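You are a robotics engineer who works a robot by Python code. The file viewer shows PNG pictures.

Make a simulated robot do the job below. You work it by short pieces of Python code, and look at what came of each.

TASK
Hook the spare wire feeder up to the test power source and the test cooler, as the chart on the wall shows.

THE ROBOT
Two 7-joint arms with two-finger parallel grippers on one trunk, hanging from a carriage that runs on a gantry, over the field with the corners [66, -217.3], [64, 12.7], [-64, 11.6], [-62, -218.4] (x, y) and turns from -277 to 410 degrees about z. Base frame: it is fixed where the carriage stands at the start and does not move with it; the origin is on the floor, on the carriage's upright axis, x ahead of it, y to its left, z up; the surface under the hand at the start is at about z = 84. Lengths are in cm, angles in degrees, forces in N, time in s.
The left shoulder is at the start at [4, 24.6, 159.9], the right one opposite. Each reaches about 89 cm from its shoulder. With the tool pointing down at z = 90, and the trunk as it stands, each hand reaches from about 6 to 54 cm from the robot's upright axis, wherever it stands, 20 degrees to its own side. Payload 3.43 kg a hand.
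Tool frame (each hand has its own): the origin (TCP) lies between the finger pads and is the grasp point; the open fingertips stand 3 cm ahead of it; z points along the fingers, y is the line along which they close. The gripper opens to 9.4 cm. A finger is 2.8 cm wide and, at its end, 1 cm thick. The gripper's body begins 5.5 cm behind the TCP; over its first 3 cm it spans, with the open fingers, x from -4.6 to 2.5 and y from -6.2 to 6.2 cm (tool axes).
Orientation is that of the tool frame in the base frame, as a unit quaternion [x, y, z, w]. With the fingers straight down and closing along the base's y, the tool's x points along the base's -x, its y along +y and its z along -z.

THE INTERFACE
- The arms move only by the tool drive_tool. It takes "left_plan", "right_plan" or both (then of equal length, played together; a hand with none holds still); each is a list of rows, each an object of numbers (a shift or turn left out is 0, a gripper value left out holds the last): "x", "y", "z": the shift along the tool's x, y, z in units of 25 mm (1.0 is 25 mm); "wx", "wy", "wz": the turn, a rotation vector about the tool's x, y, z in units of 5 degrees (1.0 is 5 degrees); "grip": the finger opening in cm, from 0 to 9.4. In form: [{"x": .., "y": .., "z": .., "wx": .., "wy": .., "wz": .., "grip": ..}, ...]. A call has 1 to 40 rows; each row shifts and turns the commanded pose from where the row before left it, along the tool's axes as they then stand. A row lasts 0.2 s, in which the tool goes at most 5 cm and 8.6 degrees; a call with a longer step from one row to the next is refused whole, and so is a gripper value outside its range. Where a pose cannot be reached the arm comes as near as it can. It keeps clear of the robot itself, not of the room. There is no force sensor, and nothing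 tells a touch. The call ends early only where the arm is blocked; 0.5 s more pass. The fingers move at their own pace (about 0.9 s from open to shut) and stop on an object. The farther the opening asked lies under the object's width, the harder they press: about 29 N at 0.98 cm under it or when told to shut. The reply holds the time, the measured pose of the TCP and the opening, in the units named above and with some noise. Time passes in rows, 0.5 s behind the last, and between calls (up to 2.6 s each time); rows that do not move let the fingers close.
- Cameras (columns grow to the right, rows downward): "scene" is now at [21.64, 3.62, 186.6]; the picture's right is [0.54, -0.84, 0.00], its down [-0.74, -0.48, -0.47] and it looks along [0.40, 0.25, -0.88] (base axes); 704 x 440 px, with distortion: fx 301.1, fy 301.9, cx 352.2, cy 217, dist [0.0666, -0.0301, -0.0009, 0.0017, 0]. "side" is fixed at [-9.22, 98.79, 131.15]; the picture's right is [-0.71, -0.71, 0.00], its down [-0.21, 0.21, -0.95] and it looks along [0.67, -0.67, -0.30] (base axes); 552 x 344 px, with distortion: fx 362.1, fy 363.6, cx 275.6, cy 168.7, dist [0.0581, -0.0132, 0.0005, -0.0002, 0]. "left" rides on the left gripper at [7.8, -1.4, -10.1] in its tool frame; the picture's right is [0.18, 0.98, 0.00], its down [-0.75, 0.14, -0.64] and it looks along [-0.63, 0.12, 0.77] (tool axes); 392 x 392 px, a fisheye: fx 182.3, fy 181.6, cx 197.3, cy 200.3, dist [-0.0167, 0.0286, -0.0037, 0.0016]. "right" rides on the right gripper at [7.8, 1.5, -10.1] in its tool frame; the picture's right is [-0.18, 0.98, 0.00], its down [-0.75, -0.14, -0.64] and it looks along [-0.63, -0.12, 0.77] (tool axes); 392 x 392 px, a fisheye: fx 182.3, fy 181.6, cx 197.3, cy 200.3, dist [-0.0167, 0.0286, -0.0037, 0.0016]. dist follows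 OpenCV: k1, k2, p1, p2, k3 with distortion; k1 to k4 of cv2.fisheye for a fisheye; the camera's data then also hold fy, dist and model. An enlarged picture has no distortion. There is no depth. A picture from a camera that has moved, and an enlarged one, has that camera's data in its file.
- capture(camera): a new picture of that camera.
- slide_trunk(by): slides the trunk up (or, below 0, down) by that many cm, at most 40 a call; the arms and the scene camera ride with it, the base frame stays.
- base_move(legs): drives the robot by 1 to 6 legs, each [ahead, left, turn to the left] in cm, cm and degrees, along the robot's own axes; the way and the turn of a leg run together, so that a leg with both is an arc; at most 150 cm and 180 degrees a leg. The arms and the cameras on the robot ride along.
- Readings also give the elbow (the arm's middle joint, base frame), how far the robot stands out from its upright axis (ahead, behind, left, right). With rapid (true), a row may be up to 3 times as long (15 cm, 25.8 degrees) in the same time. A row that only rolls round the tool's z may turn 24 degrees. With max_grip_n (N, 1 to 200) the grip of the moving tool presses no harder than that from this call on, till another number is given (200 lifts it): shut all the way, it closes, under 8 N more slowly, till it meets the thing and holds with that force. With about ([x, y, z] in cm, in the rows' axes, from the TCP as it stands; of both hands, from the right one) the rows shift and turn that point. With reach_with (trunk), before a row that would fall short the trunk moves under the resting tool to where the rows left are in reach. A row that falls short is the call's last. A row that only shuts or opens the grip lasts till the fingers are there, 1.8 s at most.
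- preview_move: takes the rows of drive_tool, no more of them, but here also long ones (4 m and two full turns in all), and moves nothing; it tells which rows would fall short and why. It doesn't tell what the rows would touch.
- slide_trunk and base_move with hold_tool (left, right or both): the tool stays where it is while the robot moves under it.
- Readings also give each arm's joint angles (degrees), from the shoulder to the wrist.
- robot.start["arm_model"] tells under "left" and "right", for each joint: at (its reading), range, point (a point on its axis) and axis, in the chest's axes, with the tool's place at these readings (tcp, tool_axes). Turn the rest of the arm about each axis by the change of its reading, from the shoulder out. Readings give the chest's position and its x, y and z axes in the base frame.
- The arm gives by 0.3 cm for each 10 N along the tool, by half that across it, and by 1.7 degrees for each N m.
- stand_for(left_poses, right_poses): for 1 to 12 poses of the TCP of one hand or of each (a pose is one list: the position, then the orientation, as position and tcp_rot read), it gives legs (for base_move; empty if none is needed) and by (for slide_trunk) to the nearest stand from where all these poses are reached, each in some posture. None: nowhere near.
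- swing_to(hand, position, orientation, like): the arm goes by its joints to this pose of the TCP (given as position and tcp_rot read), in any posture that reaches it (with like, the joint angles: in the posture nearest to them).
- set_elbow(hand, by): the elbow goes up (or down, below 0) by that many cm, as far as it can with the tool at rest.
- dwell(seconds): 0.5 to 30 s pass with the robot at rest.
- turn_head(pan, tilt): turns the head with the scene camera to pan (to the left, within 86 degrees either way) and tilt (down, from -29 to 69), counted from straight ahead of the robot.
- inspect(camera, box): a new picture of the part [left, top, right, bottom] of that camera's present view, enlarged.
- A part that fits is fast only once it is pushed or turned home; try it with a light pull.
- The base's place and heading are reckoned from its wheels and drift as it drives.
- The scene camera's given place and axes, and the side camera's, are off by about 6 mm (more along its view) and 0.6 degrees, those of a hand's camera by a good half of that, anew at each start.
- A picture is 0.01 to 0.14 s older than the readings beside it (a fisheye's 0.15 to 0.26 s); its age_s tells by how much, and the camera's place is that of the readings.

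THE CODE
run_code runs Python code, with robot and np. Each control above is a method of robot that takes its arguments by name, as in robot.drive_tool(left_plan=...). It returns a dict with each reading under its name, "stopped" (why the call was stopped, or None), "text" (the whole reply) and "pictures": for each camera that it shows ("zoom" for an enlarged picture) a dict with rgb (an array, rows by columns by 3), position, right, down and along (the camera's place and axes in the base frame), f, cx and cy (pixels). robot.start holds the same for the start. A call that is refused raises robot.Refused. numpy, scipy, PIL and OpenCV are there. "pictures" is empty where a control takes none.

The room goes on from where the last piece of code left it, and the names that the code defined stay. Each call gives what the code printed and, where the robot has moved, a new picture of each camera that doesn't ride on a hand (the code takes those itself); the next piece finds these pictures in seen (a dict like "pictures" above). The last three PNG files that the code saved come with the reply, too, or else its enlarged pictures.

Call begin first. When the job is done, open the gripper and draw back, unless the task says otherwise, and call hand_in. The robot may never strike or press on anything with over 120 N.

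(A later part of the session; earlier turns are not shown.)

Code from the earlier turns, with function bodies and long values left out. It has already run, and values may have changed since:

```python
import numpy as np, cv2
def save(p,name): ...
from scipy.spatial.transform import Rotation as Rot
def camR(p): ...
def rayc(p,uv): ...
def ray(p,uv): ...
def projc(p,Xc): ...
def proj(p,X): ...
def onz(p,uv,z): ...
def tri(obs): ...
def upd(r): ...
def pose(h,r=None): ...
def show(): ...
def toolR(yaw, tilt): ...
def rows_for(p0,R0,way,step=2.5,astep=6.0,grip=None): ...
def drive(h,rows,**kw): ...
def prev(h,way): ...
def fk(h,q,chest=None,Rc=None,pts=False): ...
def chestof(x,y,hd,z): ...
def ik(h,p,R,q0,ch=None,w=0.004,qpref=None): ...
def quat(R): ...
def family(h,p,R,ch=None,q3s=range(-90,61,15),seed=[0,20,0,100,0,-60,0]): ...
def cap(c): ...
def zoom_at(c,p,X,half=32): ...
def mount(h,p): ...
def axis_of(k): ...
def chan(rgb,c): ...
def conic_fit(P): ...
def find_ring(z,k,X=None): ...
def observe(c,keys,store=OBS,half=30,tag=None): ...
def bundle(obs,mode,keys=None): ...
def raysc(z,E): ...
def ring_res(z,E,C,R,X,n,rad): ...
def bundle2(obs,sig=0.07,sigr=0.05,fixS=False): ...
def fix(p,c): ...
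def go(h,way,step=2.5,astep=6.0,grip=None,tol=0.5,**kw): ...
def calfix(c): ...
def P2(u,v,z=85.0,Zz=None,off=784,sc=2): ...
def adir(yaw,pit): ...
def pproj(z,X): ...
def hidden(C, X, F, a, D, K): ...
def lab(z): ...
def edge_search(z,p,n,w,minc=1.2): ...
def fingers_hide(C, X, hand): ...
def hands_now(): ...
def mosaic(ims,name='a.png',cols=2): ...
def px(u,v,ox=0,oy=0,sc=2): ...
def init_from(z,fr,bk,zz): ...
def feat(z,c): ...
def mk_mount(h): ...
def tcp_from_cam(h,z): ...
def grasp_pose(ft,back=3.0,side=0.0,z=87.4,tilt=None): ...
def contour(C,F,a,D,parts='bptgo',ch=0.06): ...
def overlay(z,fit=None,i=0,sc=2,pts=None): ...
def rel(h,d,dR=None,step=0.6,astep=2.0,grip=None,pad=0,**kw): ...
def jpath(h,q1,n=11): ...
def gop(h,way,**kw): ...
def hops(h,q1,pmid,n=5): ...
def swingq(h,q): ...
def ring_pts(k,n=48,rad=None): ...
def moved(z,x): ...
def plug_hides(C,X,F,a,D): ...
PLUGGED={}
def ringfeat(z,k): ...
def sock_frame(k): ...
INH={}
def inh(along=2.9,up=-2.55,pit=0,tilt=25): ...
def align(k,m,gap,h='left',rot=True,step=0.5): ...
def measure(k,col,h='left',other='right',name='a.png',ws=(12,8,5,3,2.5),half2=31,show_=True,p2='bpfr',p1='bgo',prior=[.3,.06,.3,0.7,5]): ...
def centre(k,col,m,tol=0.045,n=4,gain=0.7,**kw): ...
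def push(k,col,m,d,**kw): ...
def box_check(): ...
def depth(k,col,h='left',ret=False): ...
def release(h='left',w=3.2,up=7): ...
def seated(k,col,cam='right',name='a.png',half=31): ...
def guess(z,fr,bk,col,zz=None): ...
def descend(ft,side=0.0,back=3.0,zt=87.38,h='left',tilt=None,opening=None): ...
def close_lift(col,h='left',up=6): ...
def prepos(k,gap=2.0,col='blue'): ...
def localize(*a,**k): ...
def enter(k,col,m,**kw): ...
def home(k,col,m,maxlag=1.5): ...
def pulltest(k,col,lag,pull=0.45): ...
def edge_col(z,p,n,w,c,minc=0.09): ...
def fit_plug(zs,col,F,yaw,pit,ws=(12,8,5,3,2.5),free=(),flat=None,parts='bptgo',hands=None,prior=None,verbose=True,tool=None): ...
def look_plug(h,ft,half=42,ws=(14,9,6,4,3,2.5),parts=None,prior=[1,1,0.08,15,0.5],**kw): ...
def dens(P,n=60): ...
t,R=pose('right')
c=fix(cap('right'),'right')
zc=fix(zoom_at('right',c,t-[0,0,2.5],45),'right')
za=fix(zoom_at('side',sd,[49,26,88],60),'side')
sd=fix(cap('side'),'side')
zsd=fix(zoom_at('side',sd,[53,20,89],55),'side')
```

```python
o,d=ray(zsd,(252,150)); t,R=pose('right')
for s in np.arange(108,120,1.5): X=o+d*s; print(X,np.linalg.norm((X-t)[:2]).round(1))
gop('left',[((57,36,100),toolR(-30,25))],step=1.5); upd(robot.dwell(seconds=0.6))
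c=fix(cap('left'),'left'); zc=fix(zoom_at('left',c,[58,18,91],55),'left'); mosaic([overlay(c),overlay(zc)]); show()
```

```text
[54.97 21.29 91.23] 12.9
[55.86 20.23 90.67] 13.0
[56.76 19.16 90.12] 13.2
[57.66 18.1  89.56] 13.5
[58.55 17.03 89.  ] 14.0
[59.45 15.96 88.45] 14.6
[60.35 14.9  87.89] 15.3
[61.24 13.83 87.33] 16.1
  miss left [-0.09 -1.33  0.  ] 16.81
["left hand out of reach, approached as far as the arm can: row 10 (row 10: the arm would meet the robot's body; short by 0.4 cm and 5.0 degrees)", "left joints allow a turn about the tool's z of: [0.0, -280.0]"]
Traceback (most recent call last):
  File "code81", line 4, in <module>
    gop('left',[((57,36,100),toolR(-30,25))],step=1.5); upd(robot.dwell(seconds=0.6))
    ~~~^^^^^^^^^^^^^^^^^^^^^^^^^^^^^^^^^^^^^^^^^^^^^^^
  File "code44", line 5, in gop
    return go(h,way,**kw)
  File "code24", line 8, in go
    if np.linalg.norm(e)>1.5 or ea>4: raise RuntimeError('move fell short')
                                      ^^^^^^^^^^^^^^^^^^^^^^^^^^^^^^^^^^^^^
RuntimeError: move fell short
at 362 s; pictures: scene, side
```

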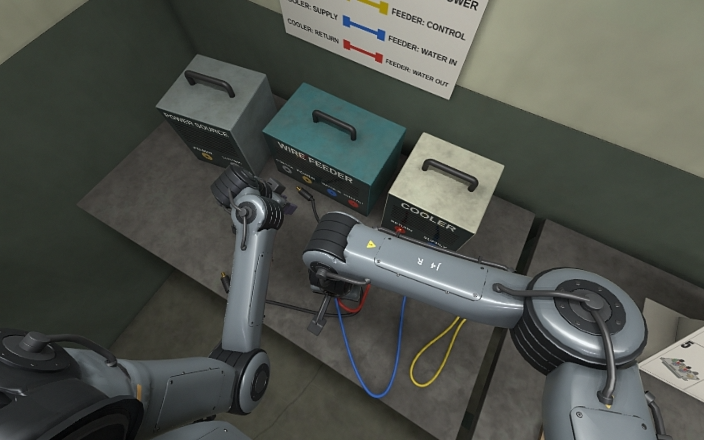

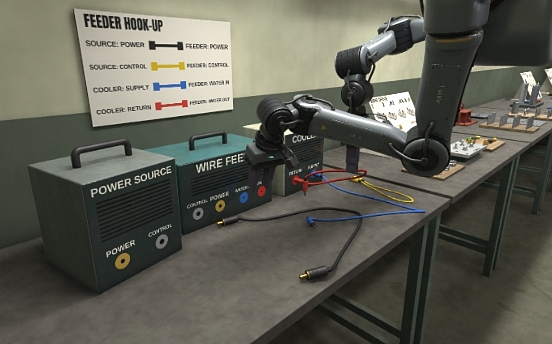

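```python
show(); c=fix(cap('left'),'left'); zc=fix(zoom_at('left',c,[58,18,91],40),'left'); sd=fix(cap('side'),'side'); zsd=fix(zoom_at('side',sd,[57,19,90],30),'side')
mosaic([overlay(c),overlay(zc),overlay(zsd)[:,160:944]])
```

```text
left [ 57.09  37.33 100.  ] z [ 0.37 -0.1  -0.92] x [-0.9   0.21 -0.38] w 3.05 q [2.3, -13.0, 23.1, 112.1, 45.8, -92.0, -83.8] elb [22.27, 19.65, 110.82]
right [ 45.11  12.96 102.04] z [ 0.   -0.01 -1.  ] x [-0.95 -0.31 -0.  ] w 0.66 q [76.8, -10.6, -105.7, 89.2, -76.9, -12.9, 171.8] elb [49.98, -13.85, 135.67]
base [14.27, 1.62, -0.0] chest [14.19, 1.52, 144.11] t 361.5
at 362 s; pictures: a.png
```

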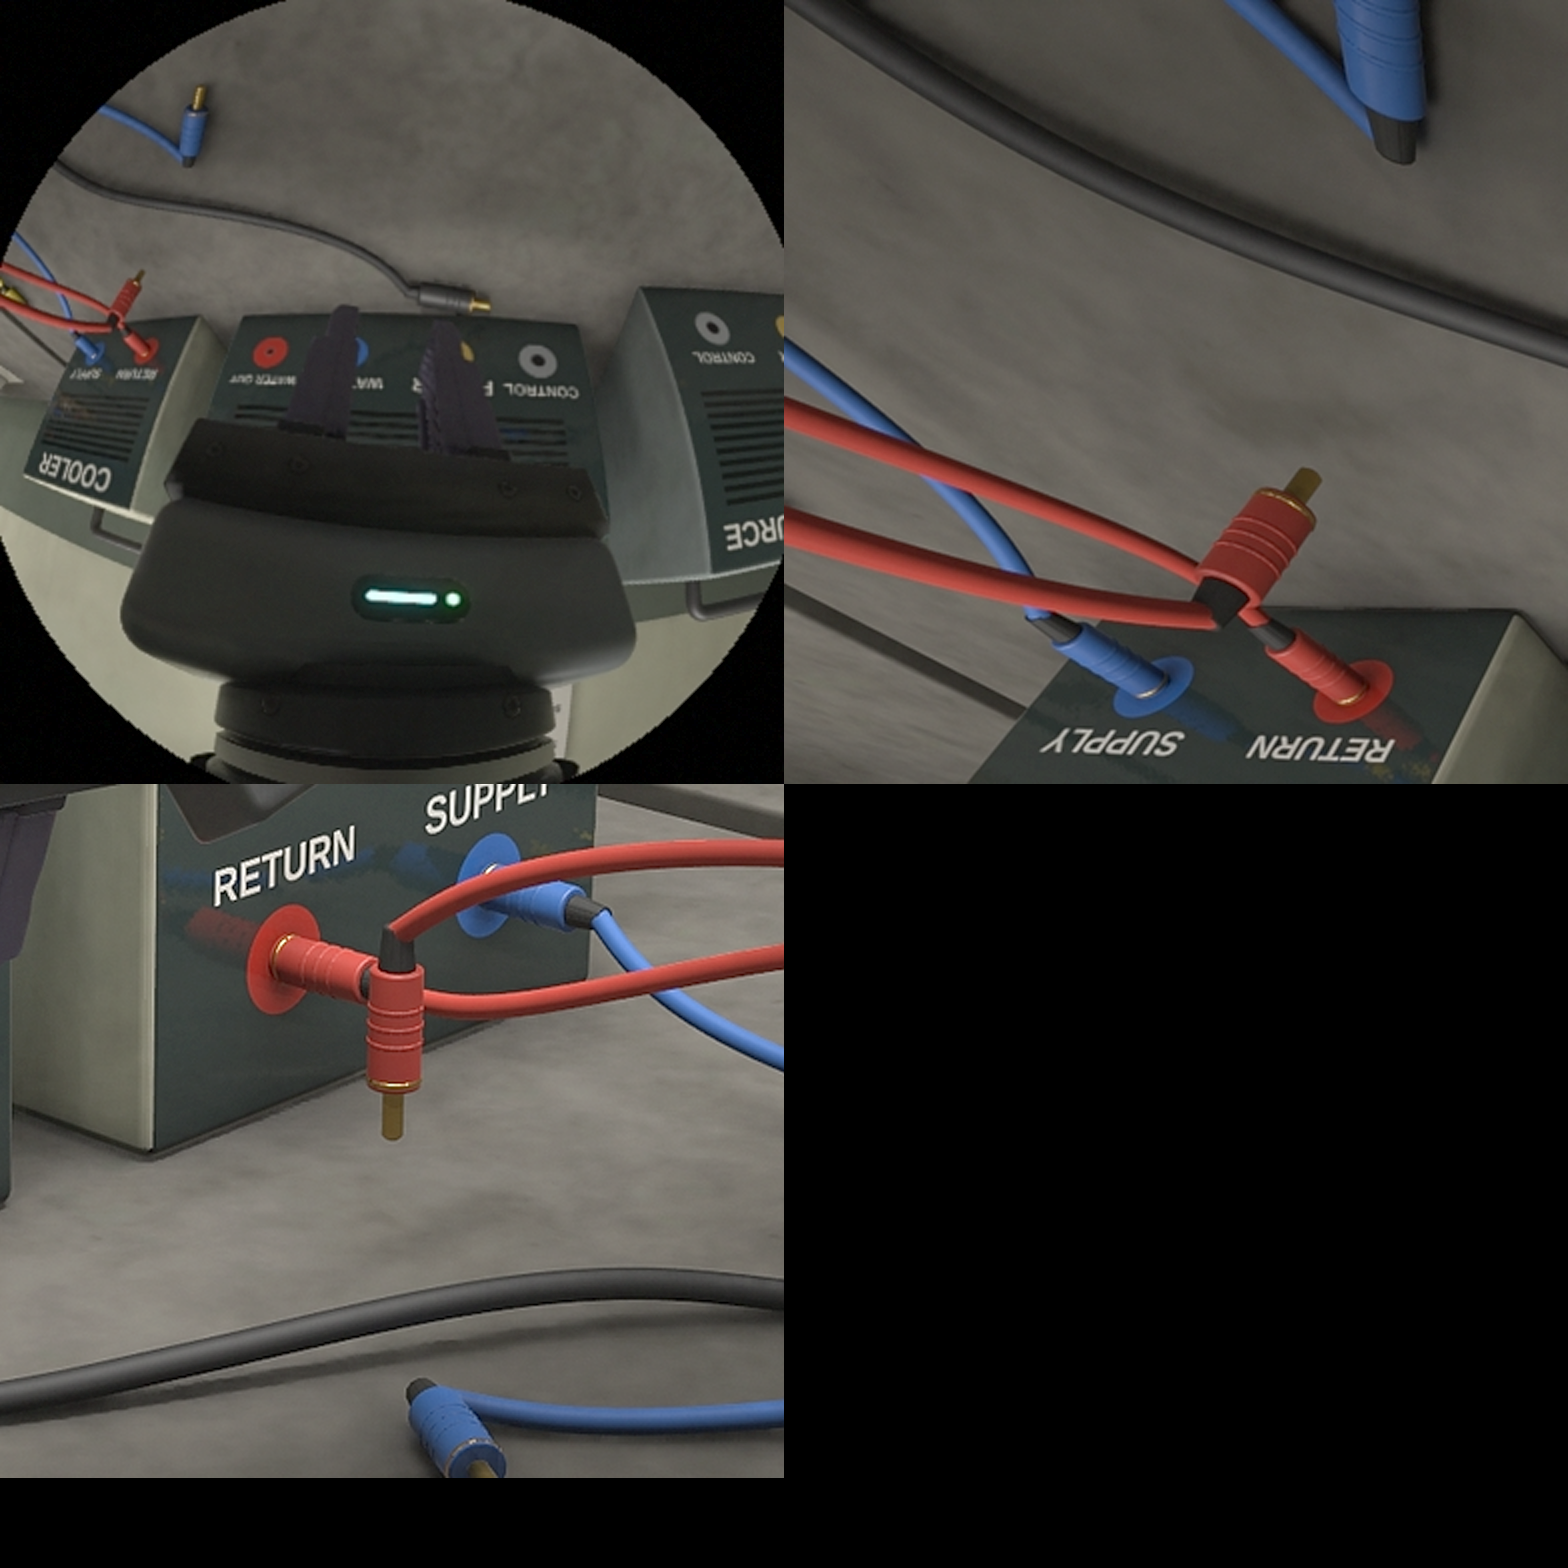

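```python
X,e=tri([(zc,px(1309,472,784)),(zsd,px(392+160,1135-784))]); print(X,e); t,R=pose('right'); off=X-t; print(off)
Rr=toolR(22,0); off=Rot.from_euler('z',4,degrees=True).as_matrix()@off
p1=np.array([64.5,20.5,84.1])-off; print(p1)
W=[(p1+[0,0,4.5],Rr),(p1,Rr),(p1+[-2.5,-0.6,-1.5],Rr),(p1+[-4.2,-1.2,-4],Rr),(p1+[-4.6,-1.3,-6.5],Rr)]
gop('right',W,step=0.5,astep=2); upd(robot.dwell(seconds=0.8)); show()
c=fix(cap('left'),'left'); zc=fix(zoom_at('left',c,[60,19,86],45),'left'); sd=fix(cap('side'),'side'); zsd=fix(zoom_at('side',sd,[57,19,87],32),'side')
mosaic([overlay(zc),overlay(zsd)[:,160:944]])
```

```text
[60.19 15.11 88.07] [0.03 0.03]
[ 15.08   2.15 -13.97]
[49.6  17.31 98.07]
left [ 57.06  37.36 100.  ] z [ 0.37 -0.1  -0.92] x [-0.9   0.21 -0.38] w 3.05 q [2.5, -12.4, 22.3, 111.7, 49.1, -92.0, -86.1] elb [22.59, 19.78, 111.01]
right [44.9  15.92 91.48] z [ 0.    0.01 -1.  ] x [-0.93 -0.37 -0.  ] w 0.66 q [63.1, -16.5, -111.1, 68.1, -67.8, -19.1, 153.8] elb [45.77, -10.5, 128.66]
base [14.27, 1.62, -0.0] chest [14.24, 1.51, 144.21] t 371.6
at 372 s; pictures: scene, side, a.png
```

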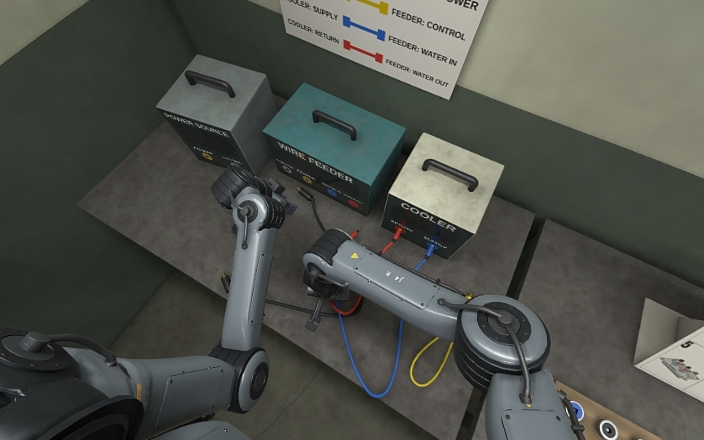

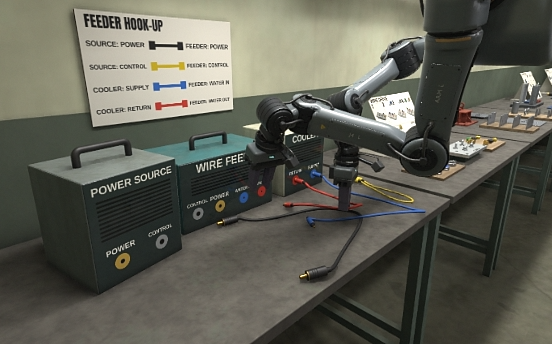

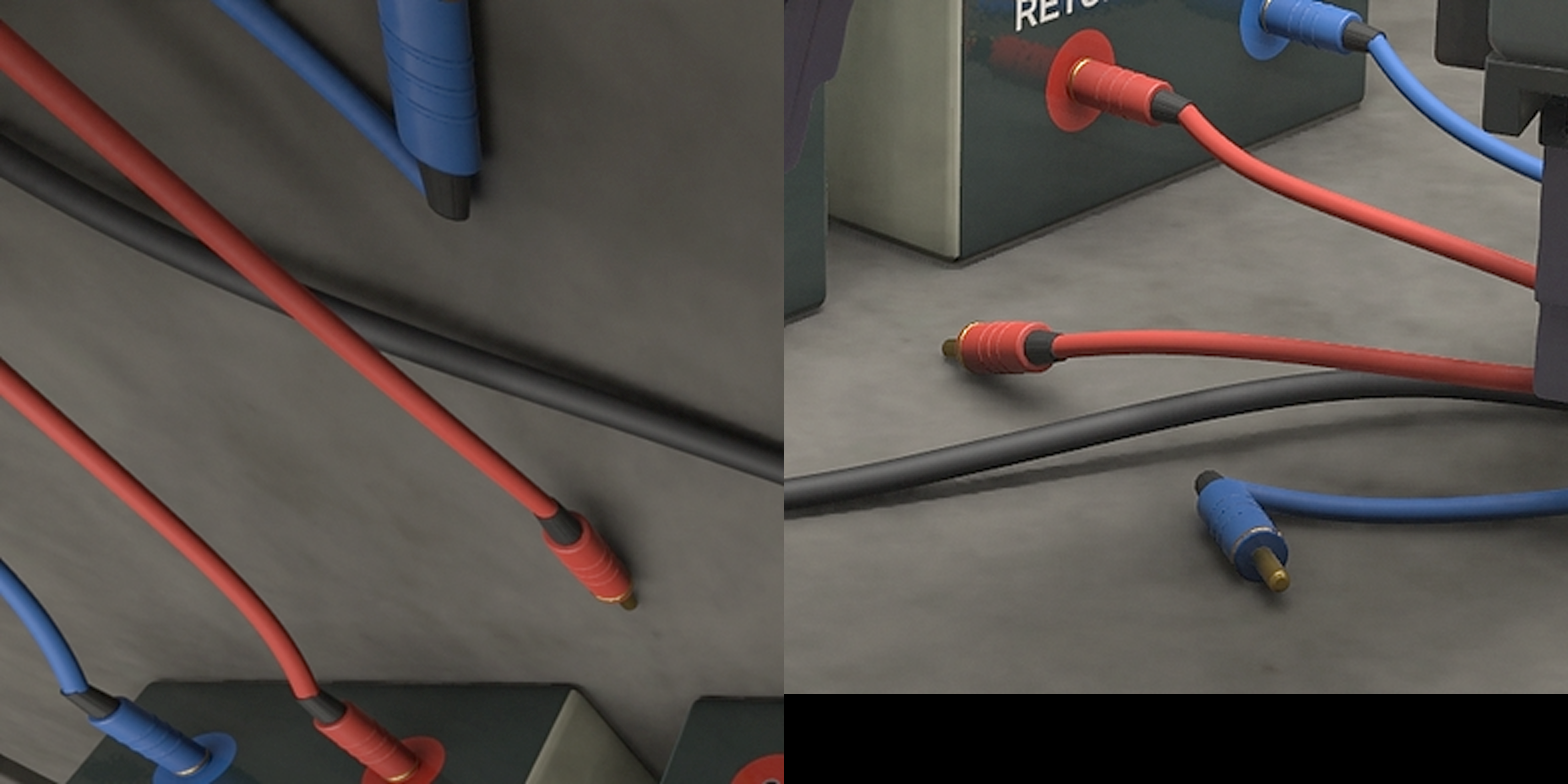

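```python
rel('right',[0,0,-1.8],step=0.4)
upd(robot.drive_tool(right_plan=[dict(grip=g) for g in (1.0,1.0,1.4,1.4,1.8,2.2,2.2,2.2)],max_grip_n=200)); upd(robot.dwell(seconds=0.5))
p,R=pose('right'); gop('right',[(p+[0,0,9],R),((52,2,102),toolR(50,15)),((58,-8,102),toolR(70,25))],step=1.2); show()
sc=fix(cap('scene'),'scene'); zsn=fix(zoom_at('scene',sc,[52,22,85],75),'scene'); save(zsn,'b.png')
c=fix(cap('left'),'left'); zc=fix(zoom_at('left',c,[62,19,86],45),'left'); sd=fix(cap('side'),'side'); zsd=fix(zoom_at('side',sd,[59,19,87],32),'side')
mosaic([overlay(zc),overlay(zsd)[:,160:944]])
```

```text
left [ 57.05  37.38 100.  ] z [ 0.37 -0.1  -0.92] x [-0.9   0.21 -0.38] w 3.05 q [2.3, -12.0, 21.9, 111.9, 49.3, -92.4, -85.7] elb [22.69, 20.24, 110.8]
right [ 57.96  -7.72 102.11] z [ 0.15  0.4  -0.91] x [-0.31 -0.85 -0.42] w 2.17 q [78.6, 40.9, -108.9, 108.6, -41.8, -13.1, 79.2] elb [44.96, -43.16, 137.57]
base [14.27, 1.62, -0.0] chest [14.24, 1.59, 143.92] t 382.0
at 382 s; pictures: scene, side, b.png, a.png
```

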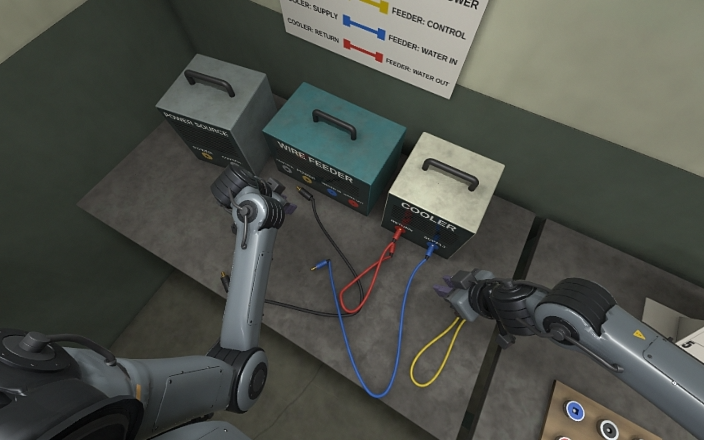

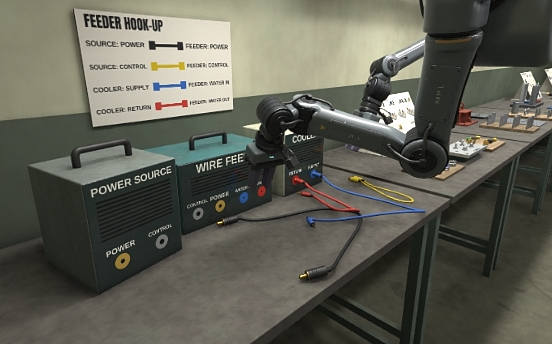

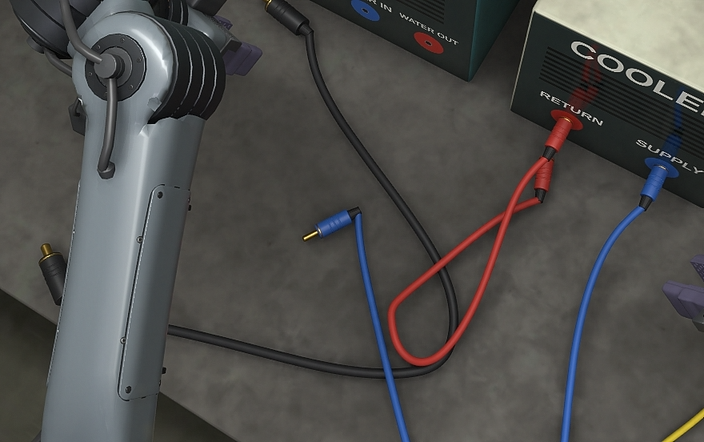

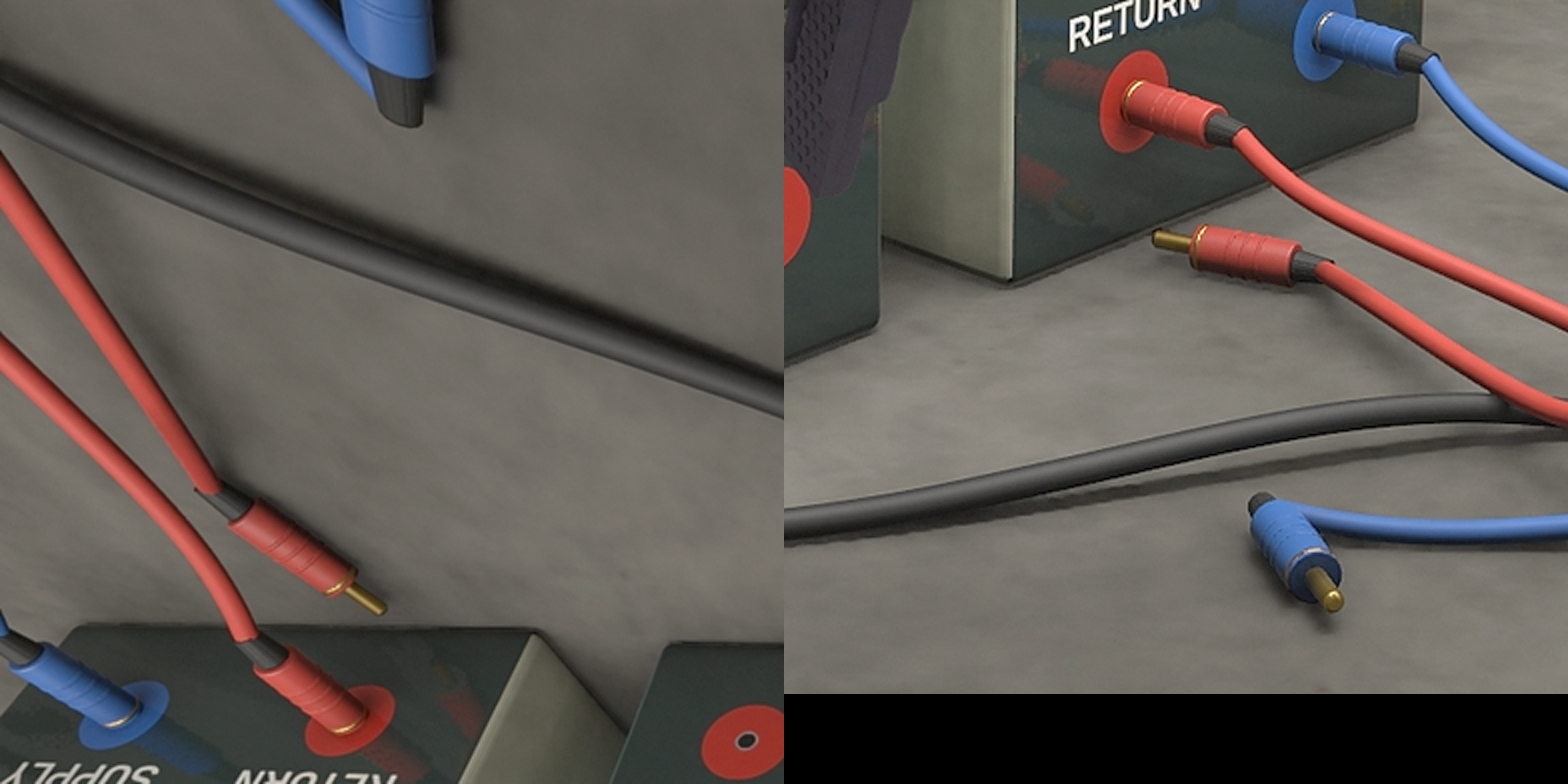

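```python
g=guess(zsn,(321,229),(348,215),'blue'); gp,gR=grasp_pose(g)
for sd_ in ([0,20,0,100,0,-100,120],[0,20,0,100,40,-60,60],[40,60,-80,100,-30,-60,-100]):
    for m,q in family('left',gp,gR,seed=sd_,q3s=range(-105,61,15)): print(round(m),np.round(q))
    print()
print(prev('left',[((55,32,98),toolR(60,10)),(gp+g['a']*3+[0,0,8],toolR(g['yaw'],12)),(gp,gR)]))
```

```text
guess [49.93 24.12 84.75] 148.6 2.94
4 [  10.    9.  -30.   79.   31. -111.  143.]
3 [   6.    4.  -15.   81.   -6. -110.  169.]

4 [  10.    9.  -30.   79.   31. -111.  143.]

3 [  61.   20. -105.   65.  -81.   -7.  -72.]
3 [   8.   -3.    0.   76.  -44. -112. -165.]

every row is in reach
at 382 s; pictures: scene, side
```

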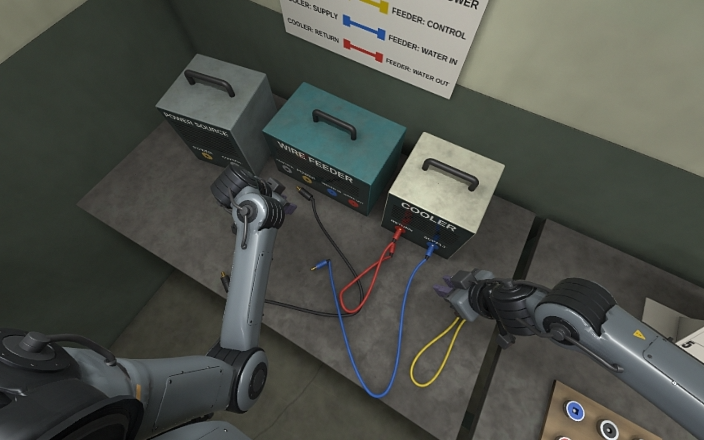

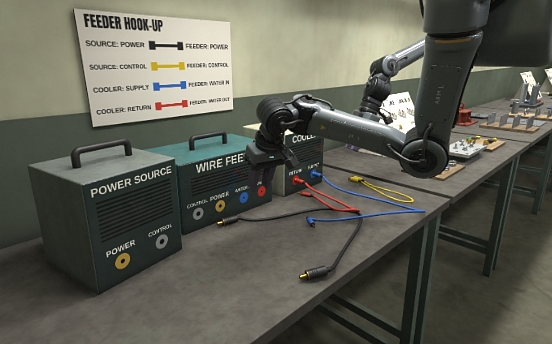

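```python
r=upd(robot.slide_trunk(by=5)); 
W=[((55,32,101),toolR(60,10)),(gp+g['a']*3+[0,0,8],toolR(g['yaw'],12))]
print(prev('left',W+[(gp,gR)])); gop('left',W,grip=3.0,step=1.5,astep=5); upd(robot.dwell(seconds=0.8)); show()
ft,z,t,R=look_plug('left',g,ws=(20,14,9,6,4,3,2.5),prior=[1,1,0.15,15,4]); mosaic([overlay(z,ft)],cols=1)
```

```text
every row is in reach
left [49.79 23.97 95.45] z [-0.18  0.1  -0.98] x [ 0.83 -0.51 -0.2 ] w 3.05 q [4.6, 18.4, -37.5, 94.6, 64.5, -110.7, 119.6] elb [23.53, 35.2, 116.62]
right [ 57.98  -7.84 107.16] z [ 0.15  0.4  -0.91] x [-0.31 -0.85 -0.42] w 2.17 q [78.8, 40.9, -109.3, 108.6, -41.5, -13.1, 79.3] elb [45.04, -43.31, 142.49]
base [14.27, 1.62, -0.0] chest [14.25, 1.52, 148.88] t 391.2
blue F [49.42 24.33 84.64] yaw 148.0 pit 4.1 {} n [77] inl 77 med 0.24
at 391 s; pictures: scene, side, a.png
```

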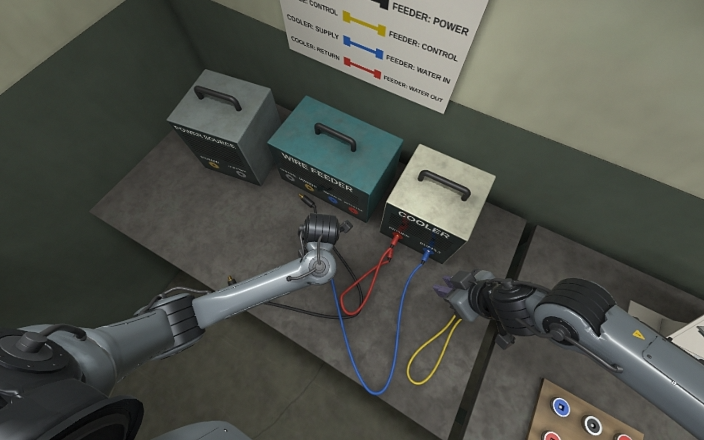

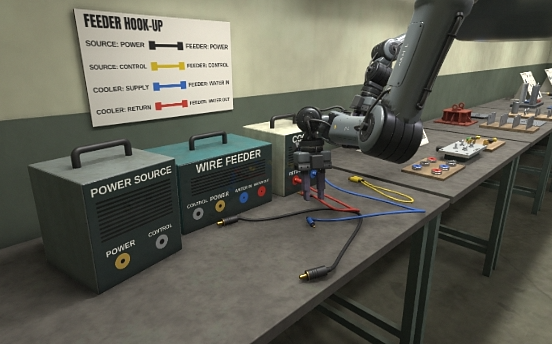

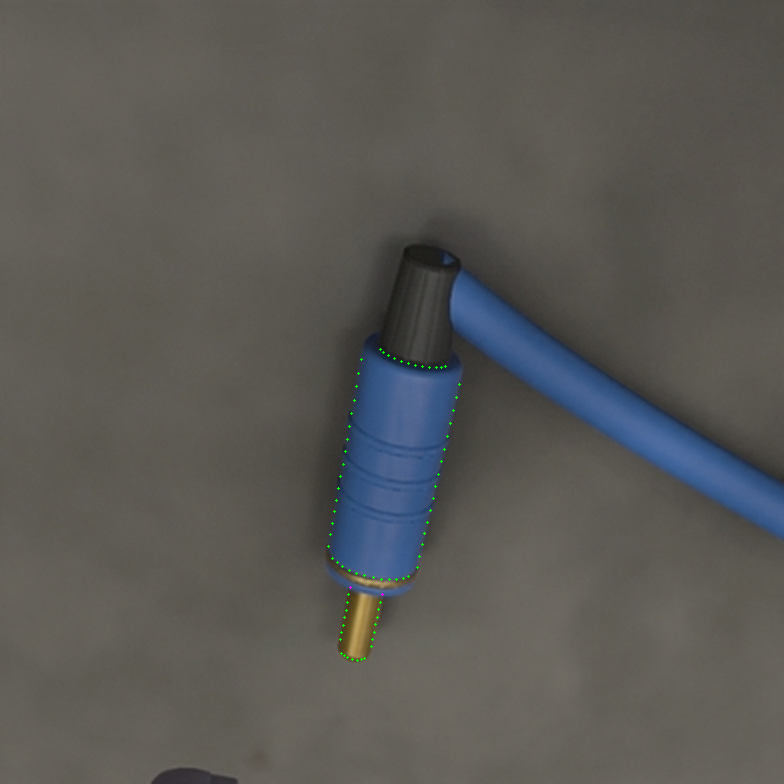

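```python
ft=fit_plug([z],'blue',ft['F'],ft['yaw'],0,ws=(4,3,2.5),prior=[1,1,0.15,15,0.2])
i1,i2=descend(ft,side=-0.35,back=2.85,opening=2.8); mosaic([i1,i2]); show()
```

```text
blue F [49.56 24.26 84.8 ] yaw 148.2 pit 0.1 {} n [75] inl 68 med 0.27
blue F [49.48 24.28 84.85] yaw 148.2 pit 0.4 {} n [67] inl 59 med 0.42
correction [-0.11 -0.02 -2.44]
down at [52.23 23.38 87.31]
left [52.23 23.38 87.31] z [-0.36  0.22 -0.91] x [ 0.77 -0.47 -0.42] w 2.84 q [13.5, 4.2, -32.3, 61.9, 55.6, -101.7, 119.9] elb [28.77, 26.82, 116.79]
right [ 57.97  -7.84 107.16] z [ 0.15  0.4  -0.91] x [-0.31 -0.85 -0.42] w 2.17 q [78.8, 40.9, -109.3, 108.6, -41.5, -13.1, 79.3] elb [45.04, -43.31, 142.49]
base [14.27, 1.62, -0.0] chest [14.25, 1.52, 148.88] t 396.1
at 396 s; pictures: scene, side, a.png
```

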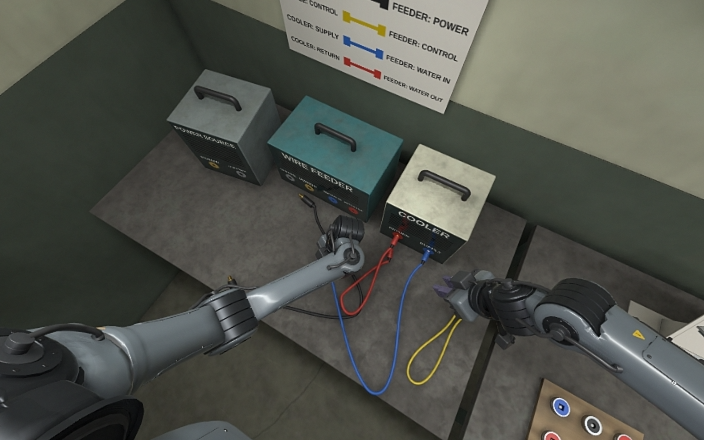

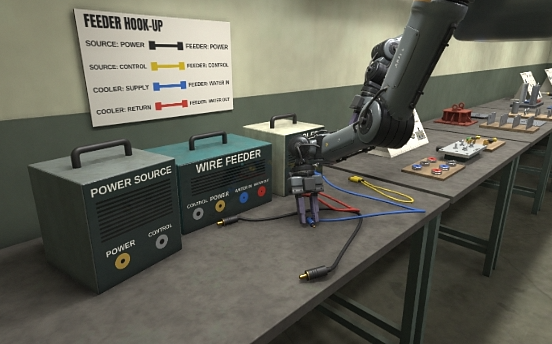

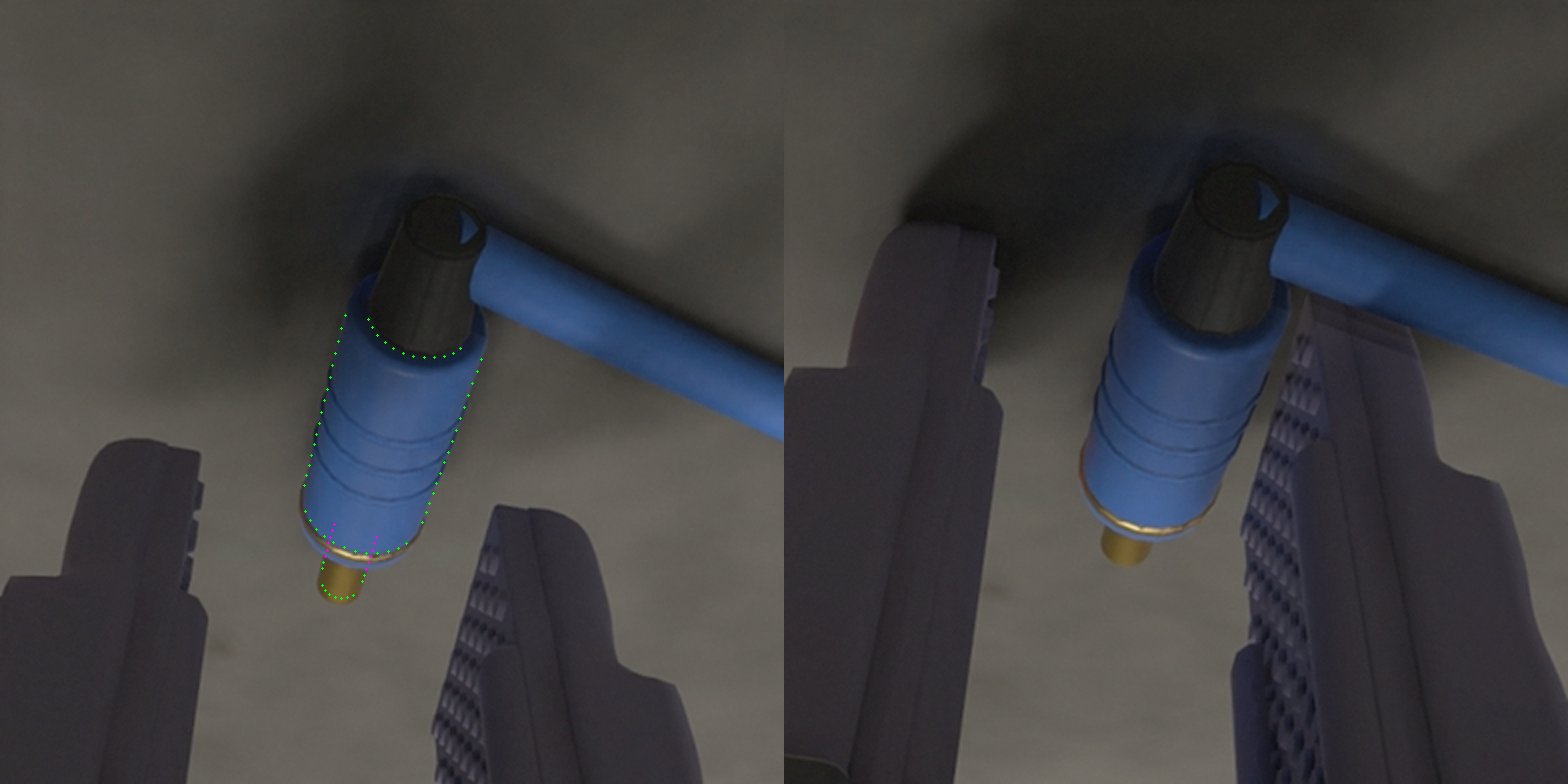

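```python
i3=close_lift('blue',up=7); mosaic([i3],cols=1)
INH.update(inh(2.9,-2.58,0)); p,R=prepos('fI',gap=2.5)
W=[((55,26,95),toolR(100,22)),((59,29,95),toolR(50,25)),((62,31,94),toolR(10,25)),(p,R)]
print(prev('left',W)); gop('left',W,step=1.2,astep=4); show()
```

```text
width 1.39
width 1.38
every row is in reach
left [64.11 31.58 91.73] z [ 0.42  0.01 -0.91] x [-0.91 -0.   -0.42] w 1.39 q [5.5, 30.1, -21.0, 84.7, -30.0, -50.7, 55.6] elb [23.96, 42.02, 119.06]
right [ 57.97  -7.84 107.16] z [ 0.15  0.4  -0.91] x [-0.31 -0.85 -0.42] w 2.17 q [78.8, 40.9, -109.3, 108.7, -41.5, -13.1, 79.3] elb [45.04, -43.31, 142.49]
base [14.27, 1.62, -0.0] chest [14.24, 1.52, 148.87] t 413.2
at 413 s; pictures: scene, side, a.png
```

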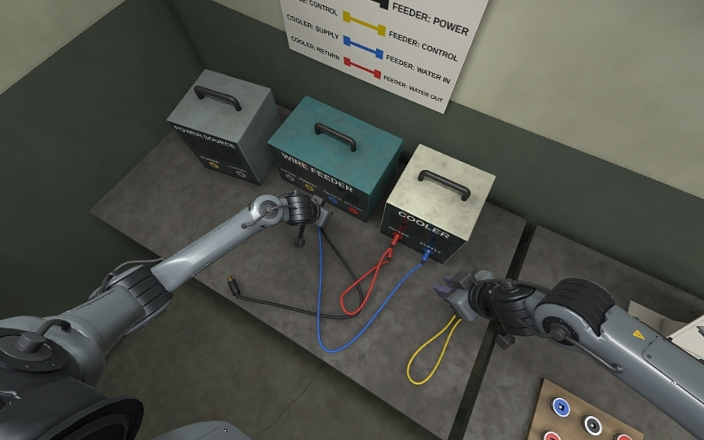

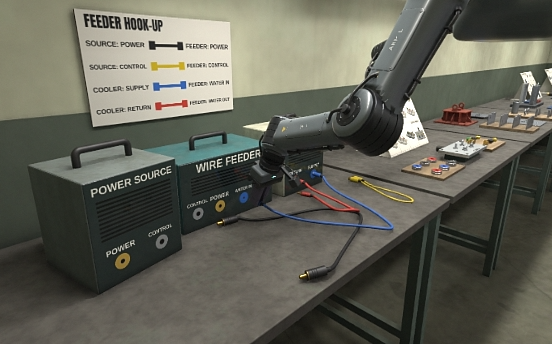

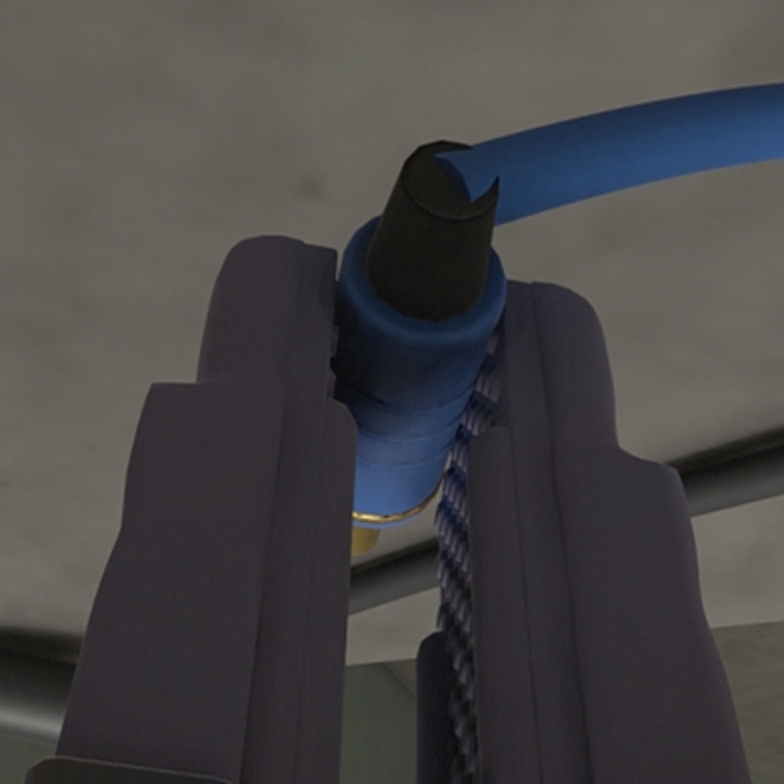

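```python
W=[((61,5,101),toolR(78,30)),((62,16,96),toolR(82,33))]; print(prev('right',W)); gop('right',W,grip=9.4,step=1.5); upd(robot.dwell(seconds=1)); show()
m=measure('fI','blue')
```

```text
every row is in reach
left [64.08 31.56 91.72] z [ 0.42  0.01 -0.91] x [-0.91 -0.   -0.42] w 1.39 q [5.5, 30.0, -21.1, 84.6, -29.8, -50.7, 55.6] elb [23.88, 42.08, 119.68]
right [61.73 15.98 95.82] z [ 0.08  0.54 -0.84] x [-0.12 -0.83 -0.54] w 9.43 q [63.0, -0.4, -109.2, 59.0, -30.0, -0.3, 64.4] elb [48.09, -19.95, 133.01]
base [14.27, 1.62, -0.0] chest [14.21, 1.55, 149.05] t 418.4
blue F [66.73 31.47 89.12] yaw 0.4 pit -0.5 {} n [25, 21] inl 38 med 0.49
TIP along,left,up [-2.71 -0.17  0.11] FACE [-4.1  -0.16  0.12] dyaw -0.1 pitch -0.5 | in tool F [-1.3  -0.08  3.45] a [-0.91  0.    0.43]
at 418 s; pictures: scene, side, a.png
```

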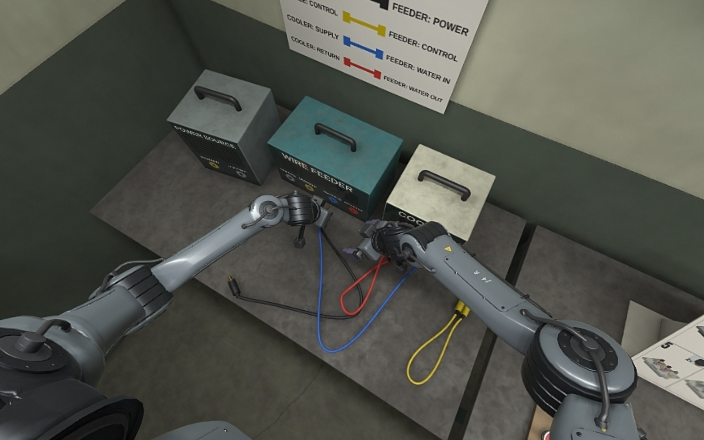

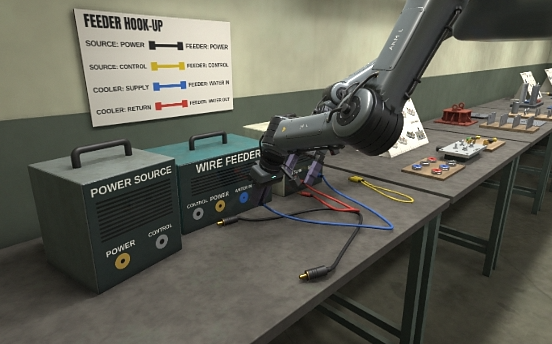

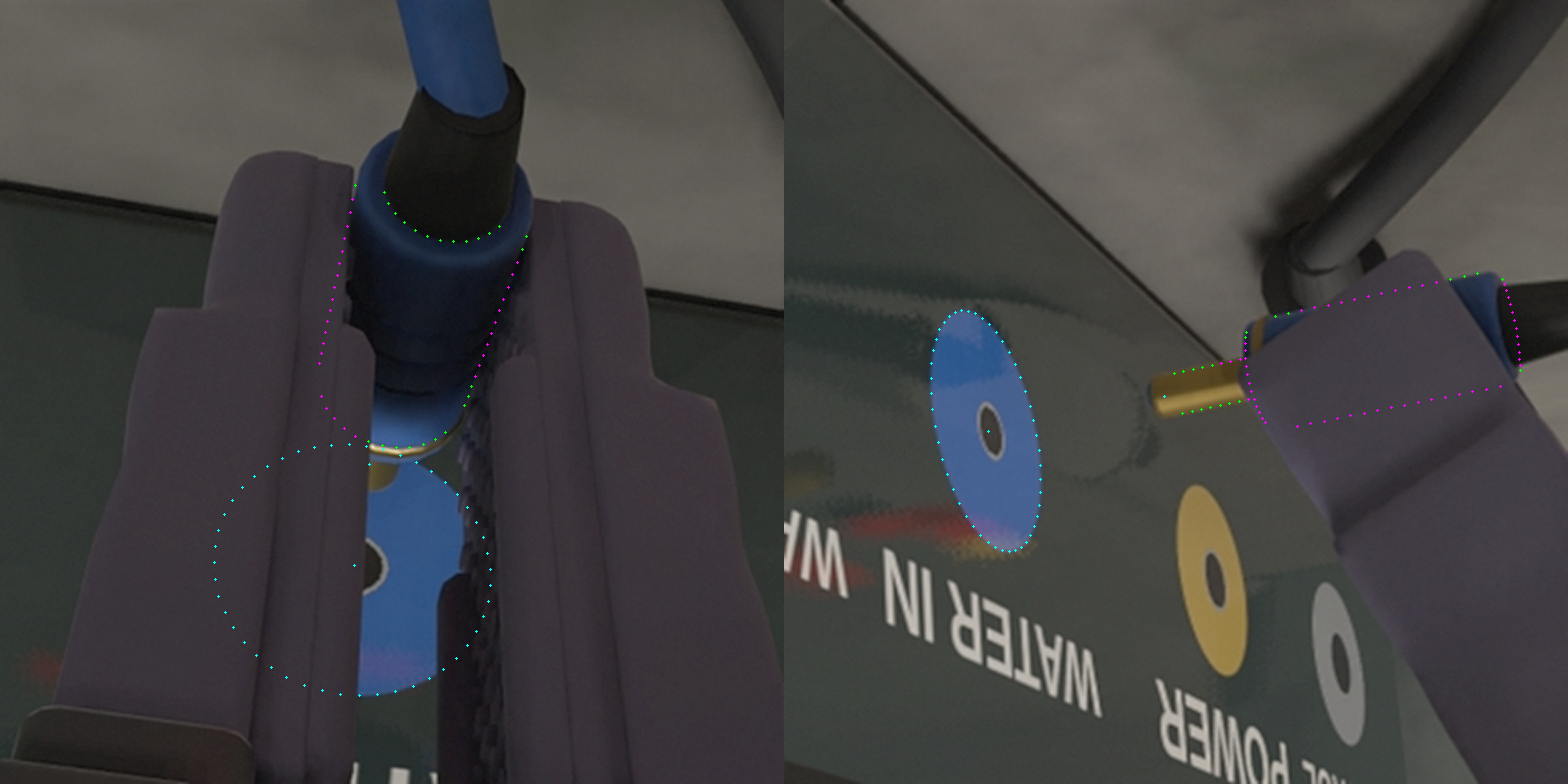

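```python
m=enter('fI','blue',m)
```

```text
moved [ 1.98  0.18 -0.14] read [ 2.06 -0.05 -0.19]
blue F [68.74 31.56 89.02] yaw 0.3 pit 0.0 {} n [24, 16] inl 37 med 0.23
TIP along,left,up [-0.69 -0.1   0.02] FACE [-2.09 -0.1   0.02] dyaw -0.2 pitch 0.0 | in tool F [-1.27 -0.09  3.42] a [-0.9  -0.    0.43]
moved [ 0.39  0.11 -0.02] read [ 0.46  0.14 -0.06]
blue F [69.14 31.66 88.96] yaw 0.3 pit 0.2 {} n [23, 15] inl 34 med 0.33
TIP along,left,up [-0.29 -0.   -0.03] FACE [-1.69  0.   -0.04] dyaw -0.2 pitch 0.2 | in tool F [-1.29 -0.09  3.43] a [-0.91 -0.    0.42]
push 0.74 [0.42 0.02 0.1 ]
blue F [69.69 31.64 89.  ] yaw 0.4 pit 0.0 {} n [24, 14] inl 28 med 0.27
TIP along,left,up [ 0.26 -0.02  0.  ] FACE [-1.14 -0.02 -0.  ] dyaw -0.2 pitch 0.0 | in tool F [-1.3  -0.08  3.46] a [-0.9  -0.    0.43]
at 424 s; pictures: scene, side, a.png
```

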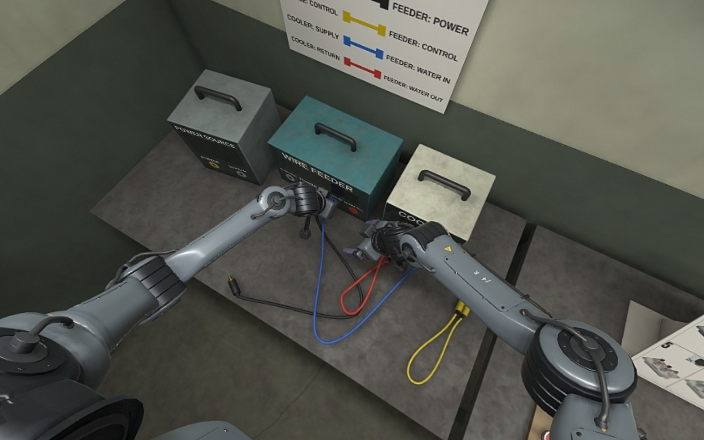

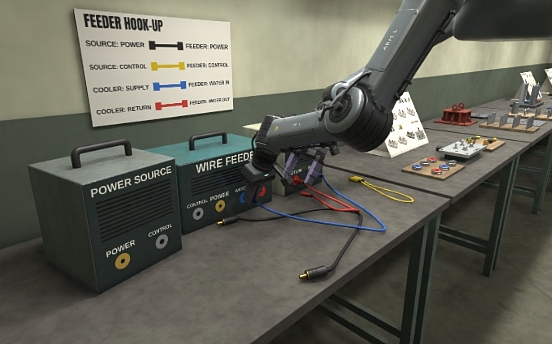

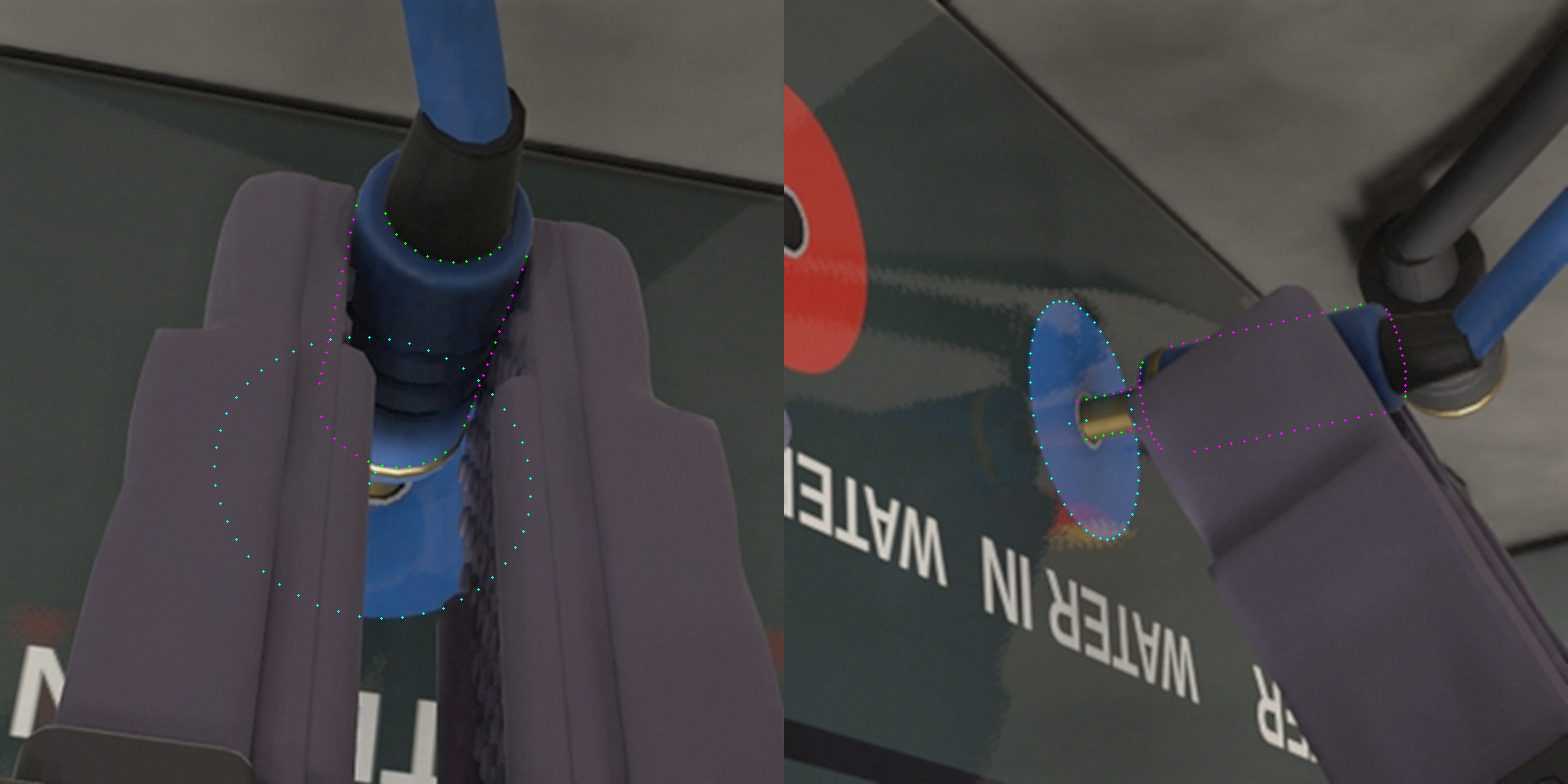

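```python
lag,ok=home('fI','blue',m); print(lag,ok)
if ok and pulltest('fI','blue',lag):
    release(); PLUGGED['fI']='blue'; upd(robot.dwell(seconds=0.8)); mosaic([seated('fI','blue')],cols=1)
box_check()
```

```text
face [-1.141, -0.02, 0.0] slip {'g': 0.005, 'o': -0.001} chest [14.18, 1.56, 149.05]
face [-0.676, -0.02, 0.007] slip {'g': 0.002, 'o': -0.009} chest [14.17, 1.56, 149.05]
   lag 0.14
face [-0.596, -0.014, 0.004] slip {'g': 0.003, 'o': -0.007} chest [14.14, 1.58, 149.08]
   lag 0.36
face [-0.473, -0.01, 0.005] slip {'g': 0.005, 'o': -0.006} chest [14.09, 1.58, 149.08]
   lag 0.53
face [-0.415, -0.001, -0.026] slip {'g': 0.029, 'o': -0.018} chest [14.12, 1.5, 149.01]
   lag 0.77
face [0.003, -0.005, -0.019] slip {'g': 0.031, 'o': -0.022} chest [14.14, 1.49, 149.01]
   lag 0.66
face [0.003, -0.005, -0.02] slip {'g': 0.034, 'o': -0.026} chest [14.12, 1.49, 149.01]
0.8068510853298427 True
face [0.002, -0.005, -0.02] slip {'g': 0.033, 'o': -0.022} chest [14.12, 1.49, 149.01]
pulled: face [-0.007, -0.014, -0.022] slip {'g': 0.029, 'o': -0.025} chest [14.36, 1.48, 149.03]
face [0.002, -0.006, -0.027] slip {'g': 0.029, 'o': -0.022} chest [14.08, 1.52, 149.08]
fI face [0.   0.   0.04] pitch 0.7 n 42
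side px shift (about 0.06 cm each) {'sP': [0.33, -0.49], 'sC': [-0.47, 0.72], 'fC': [-0.48, 0.1], 'fP': [-0.13, 0.15], 'fO': [0.07, 0.07]}
at 440 s; pictures: scene, side, a.png
```

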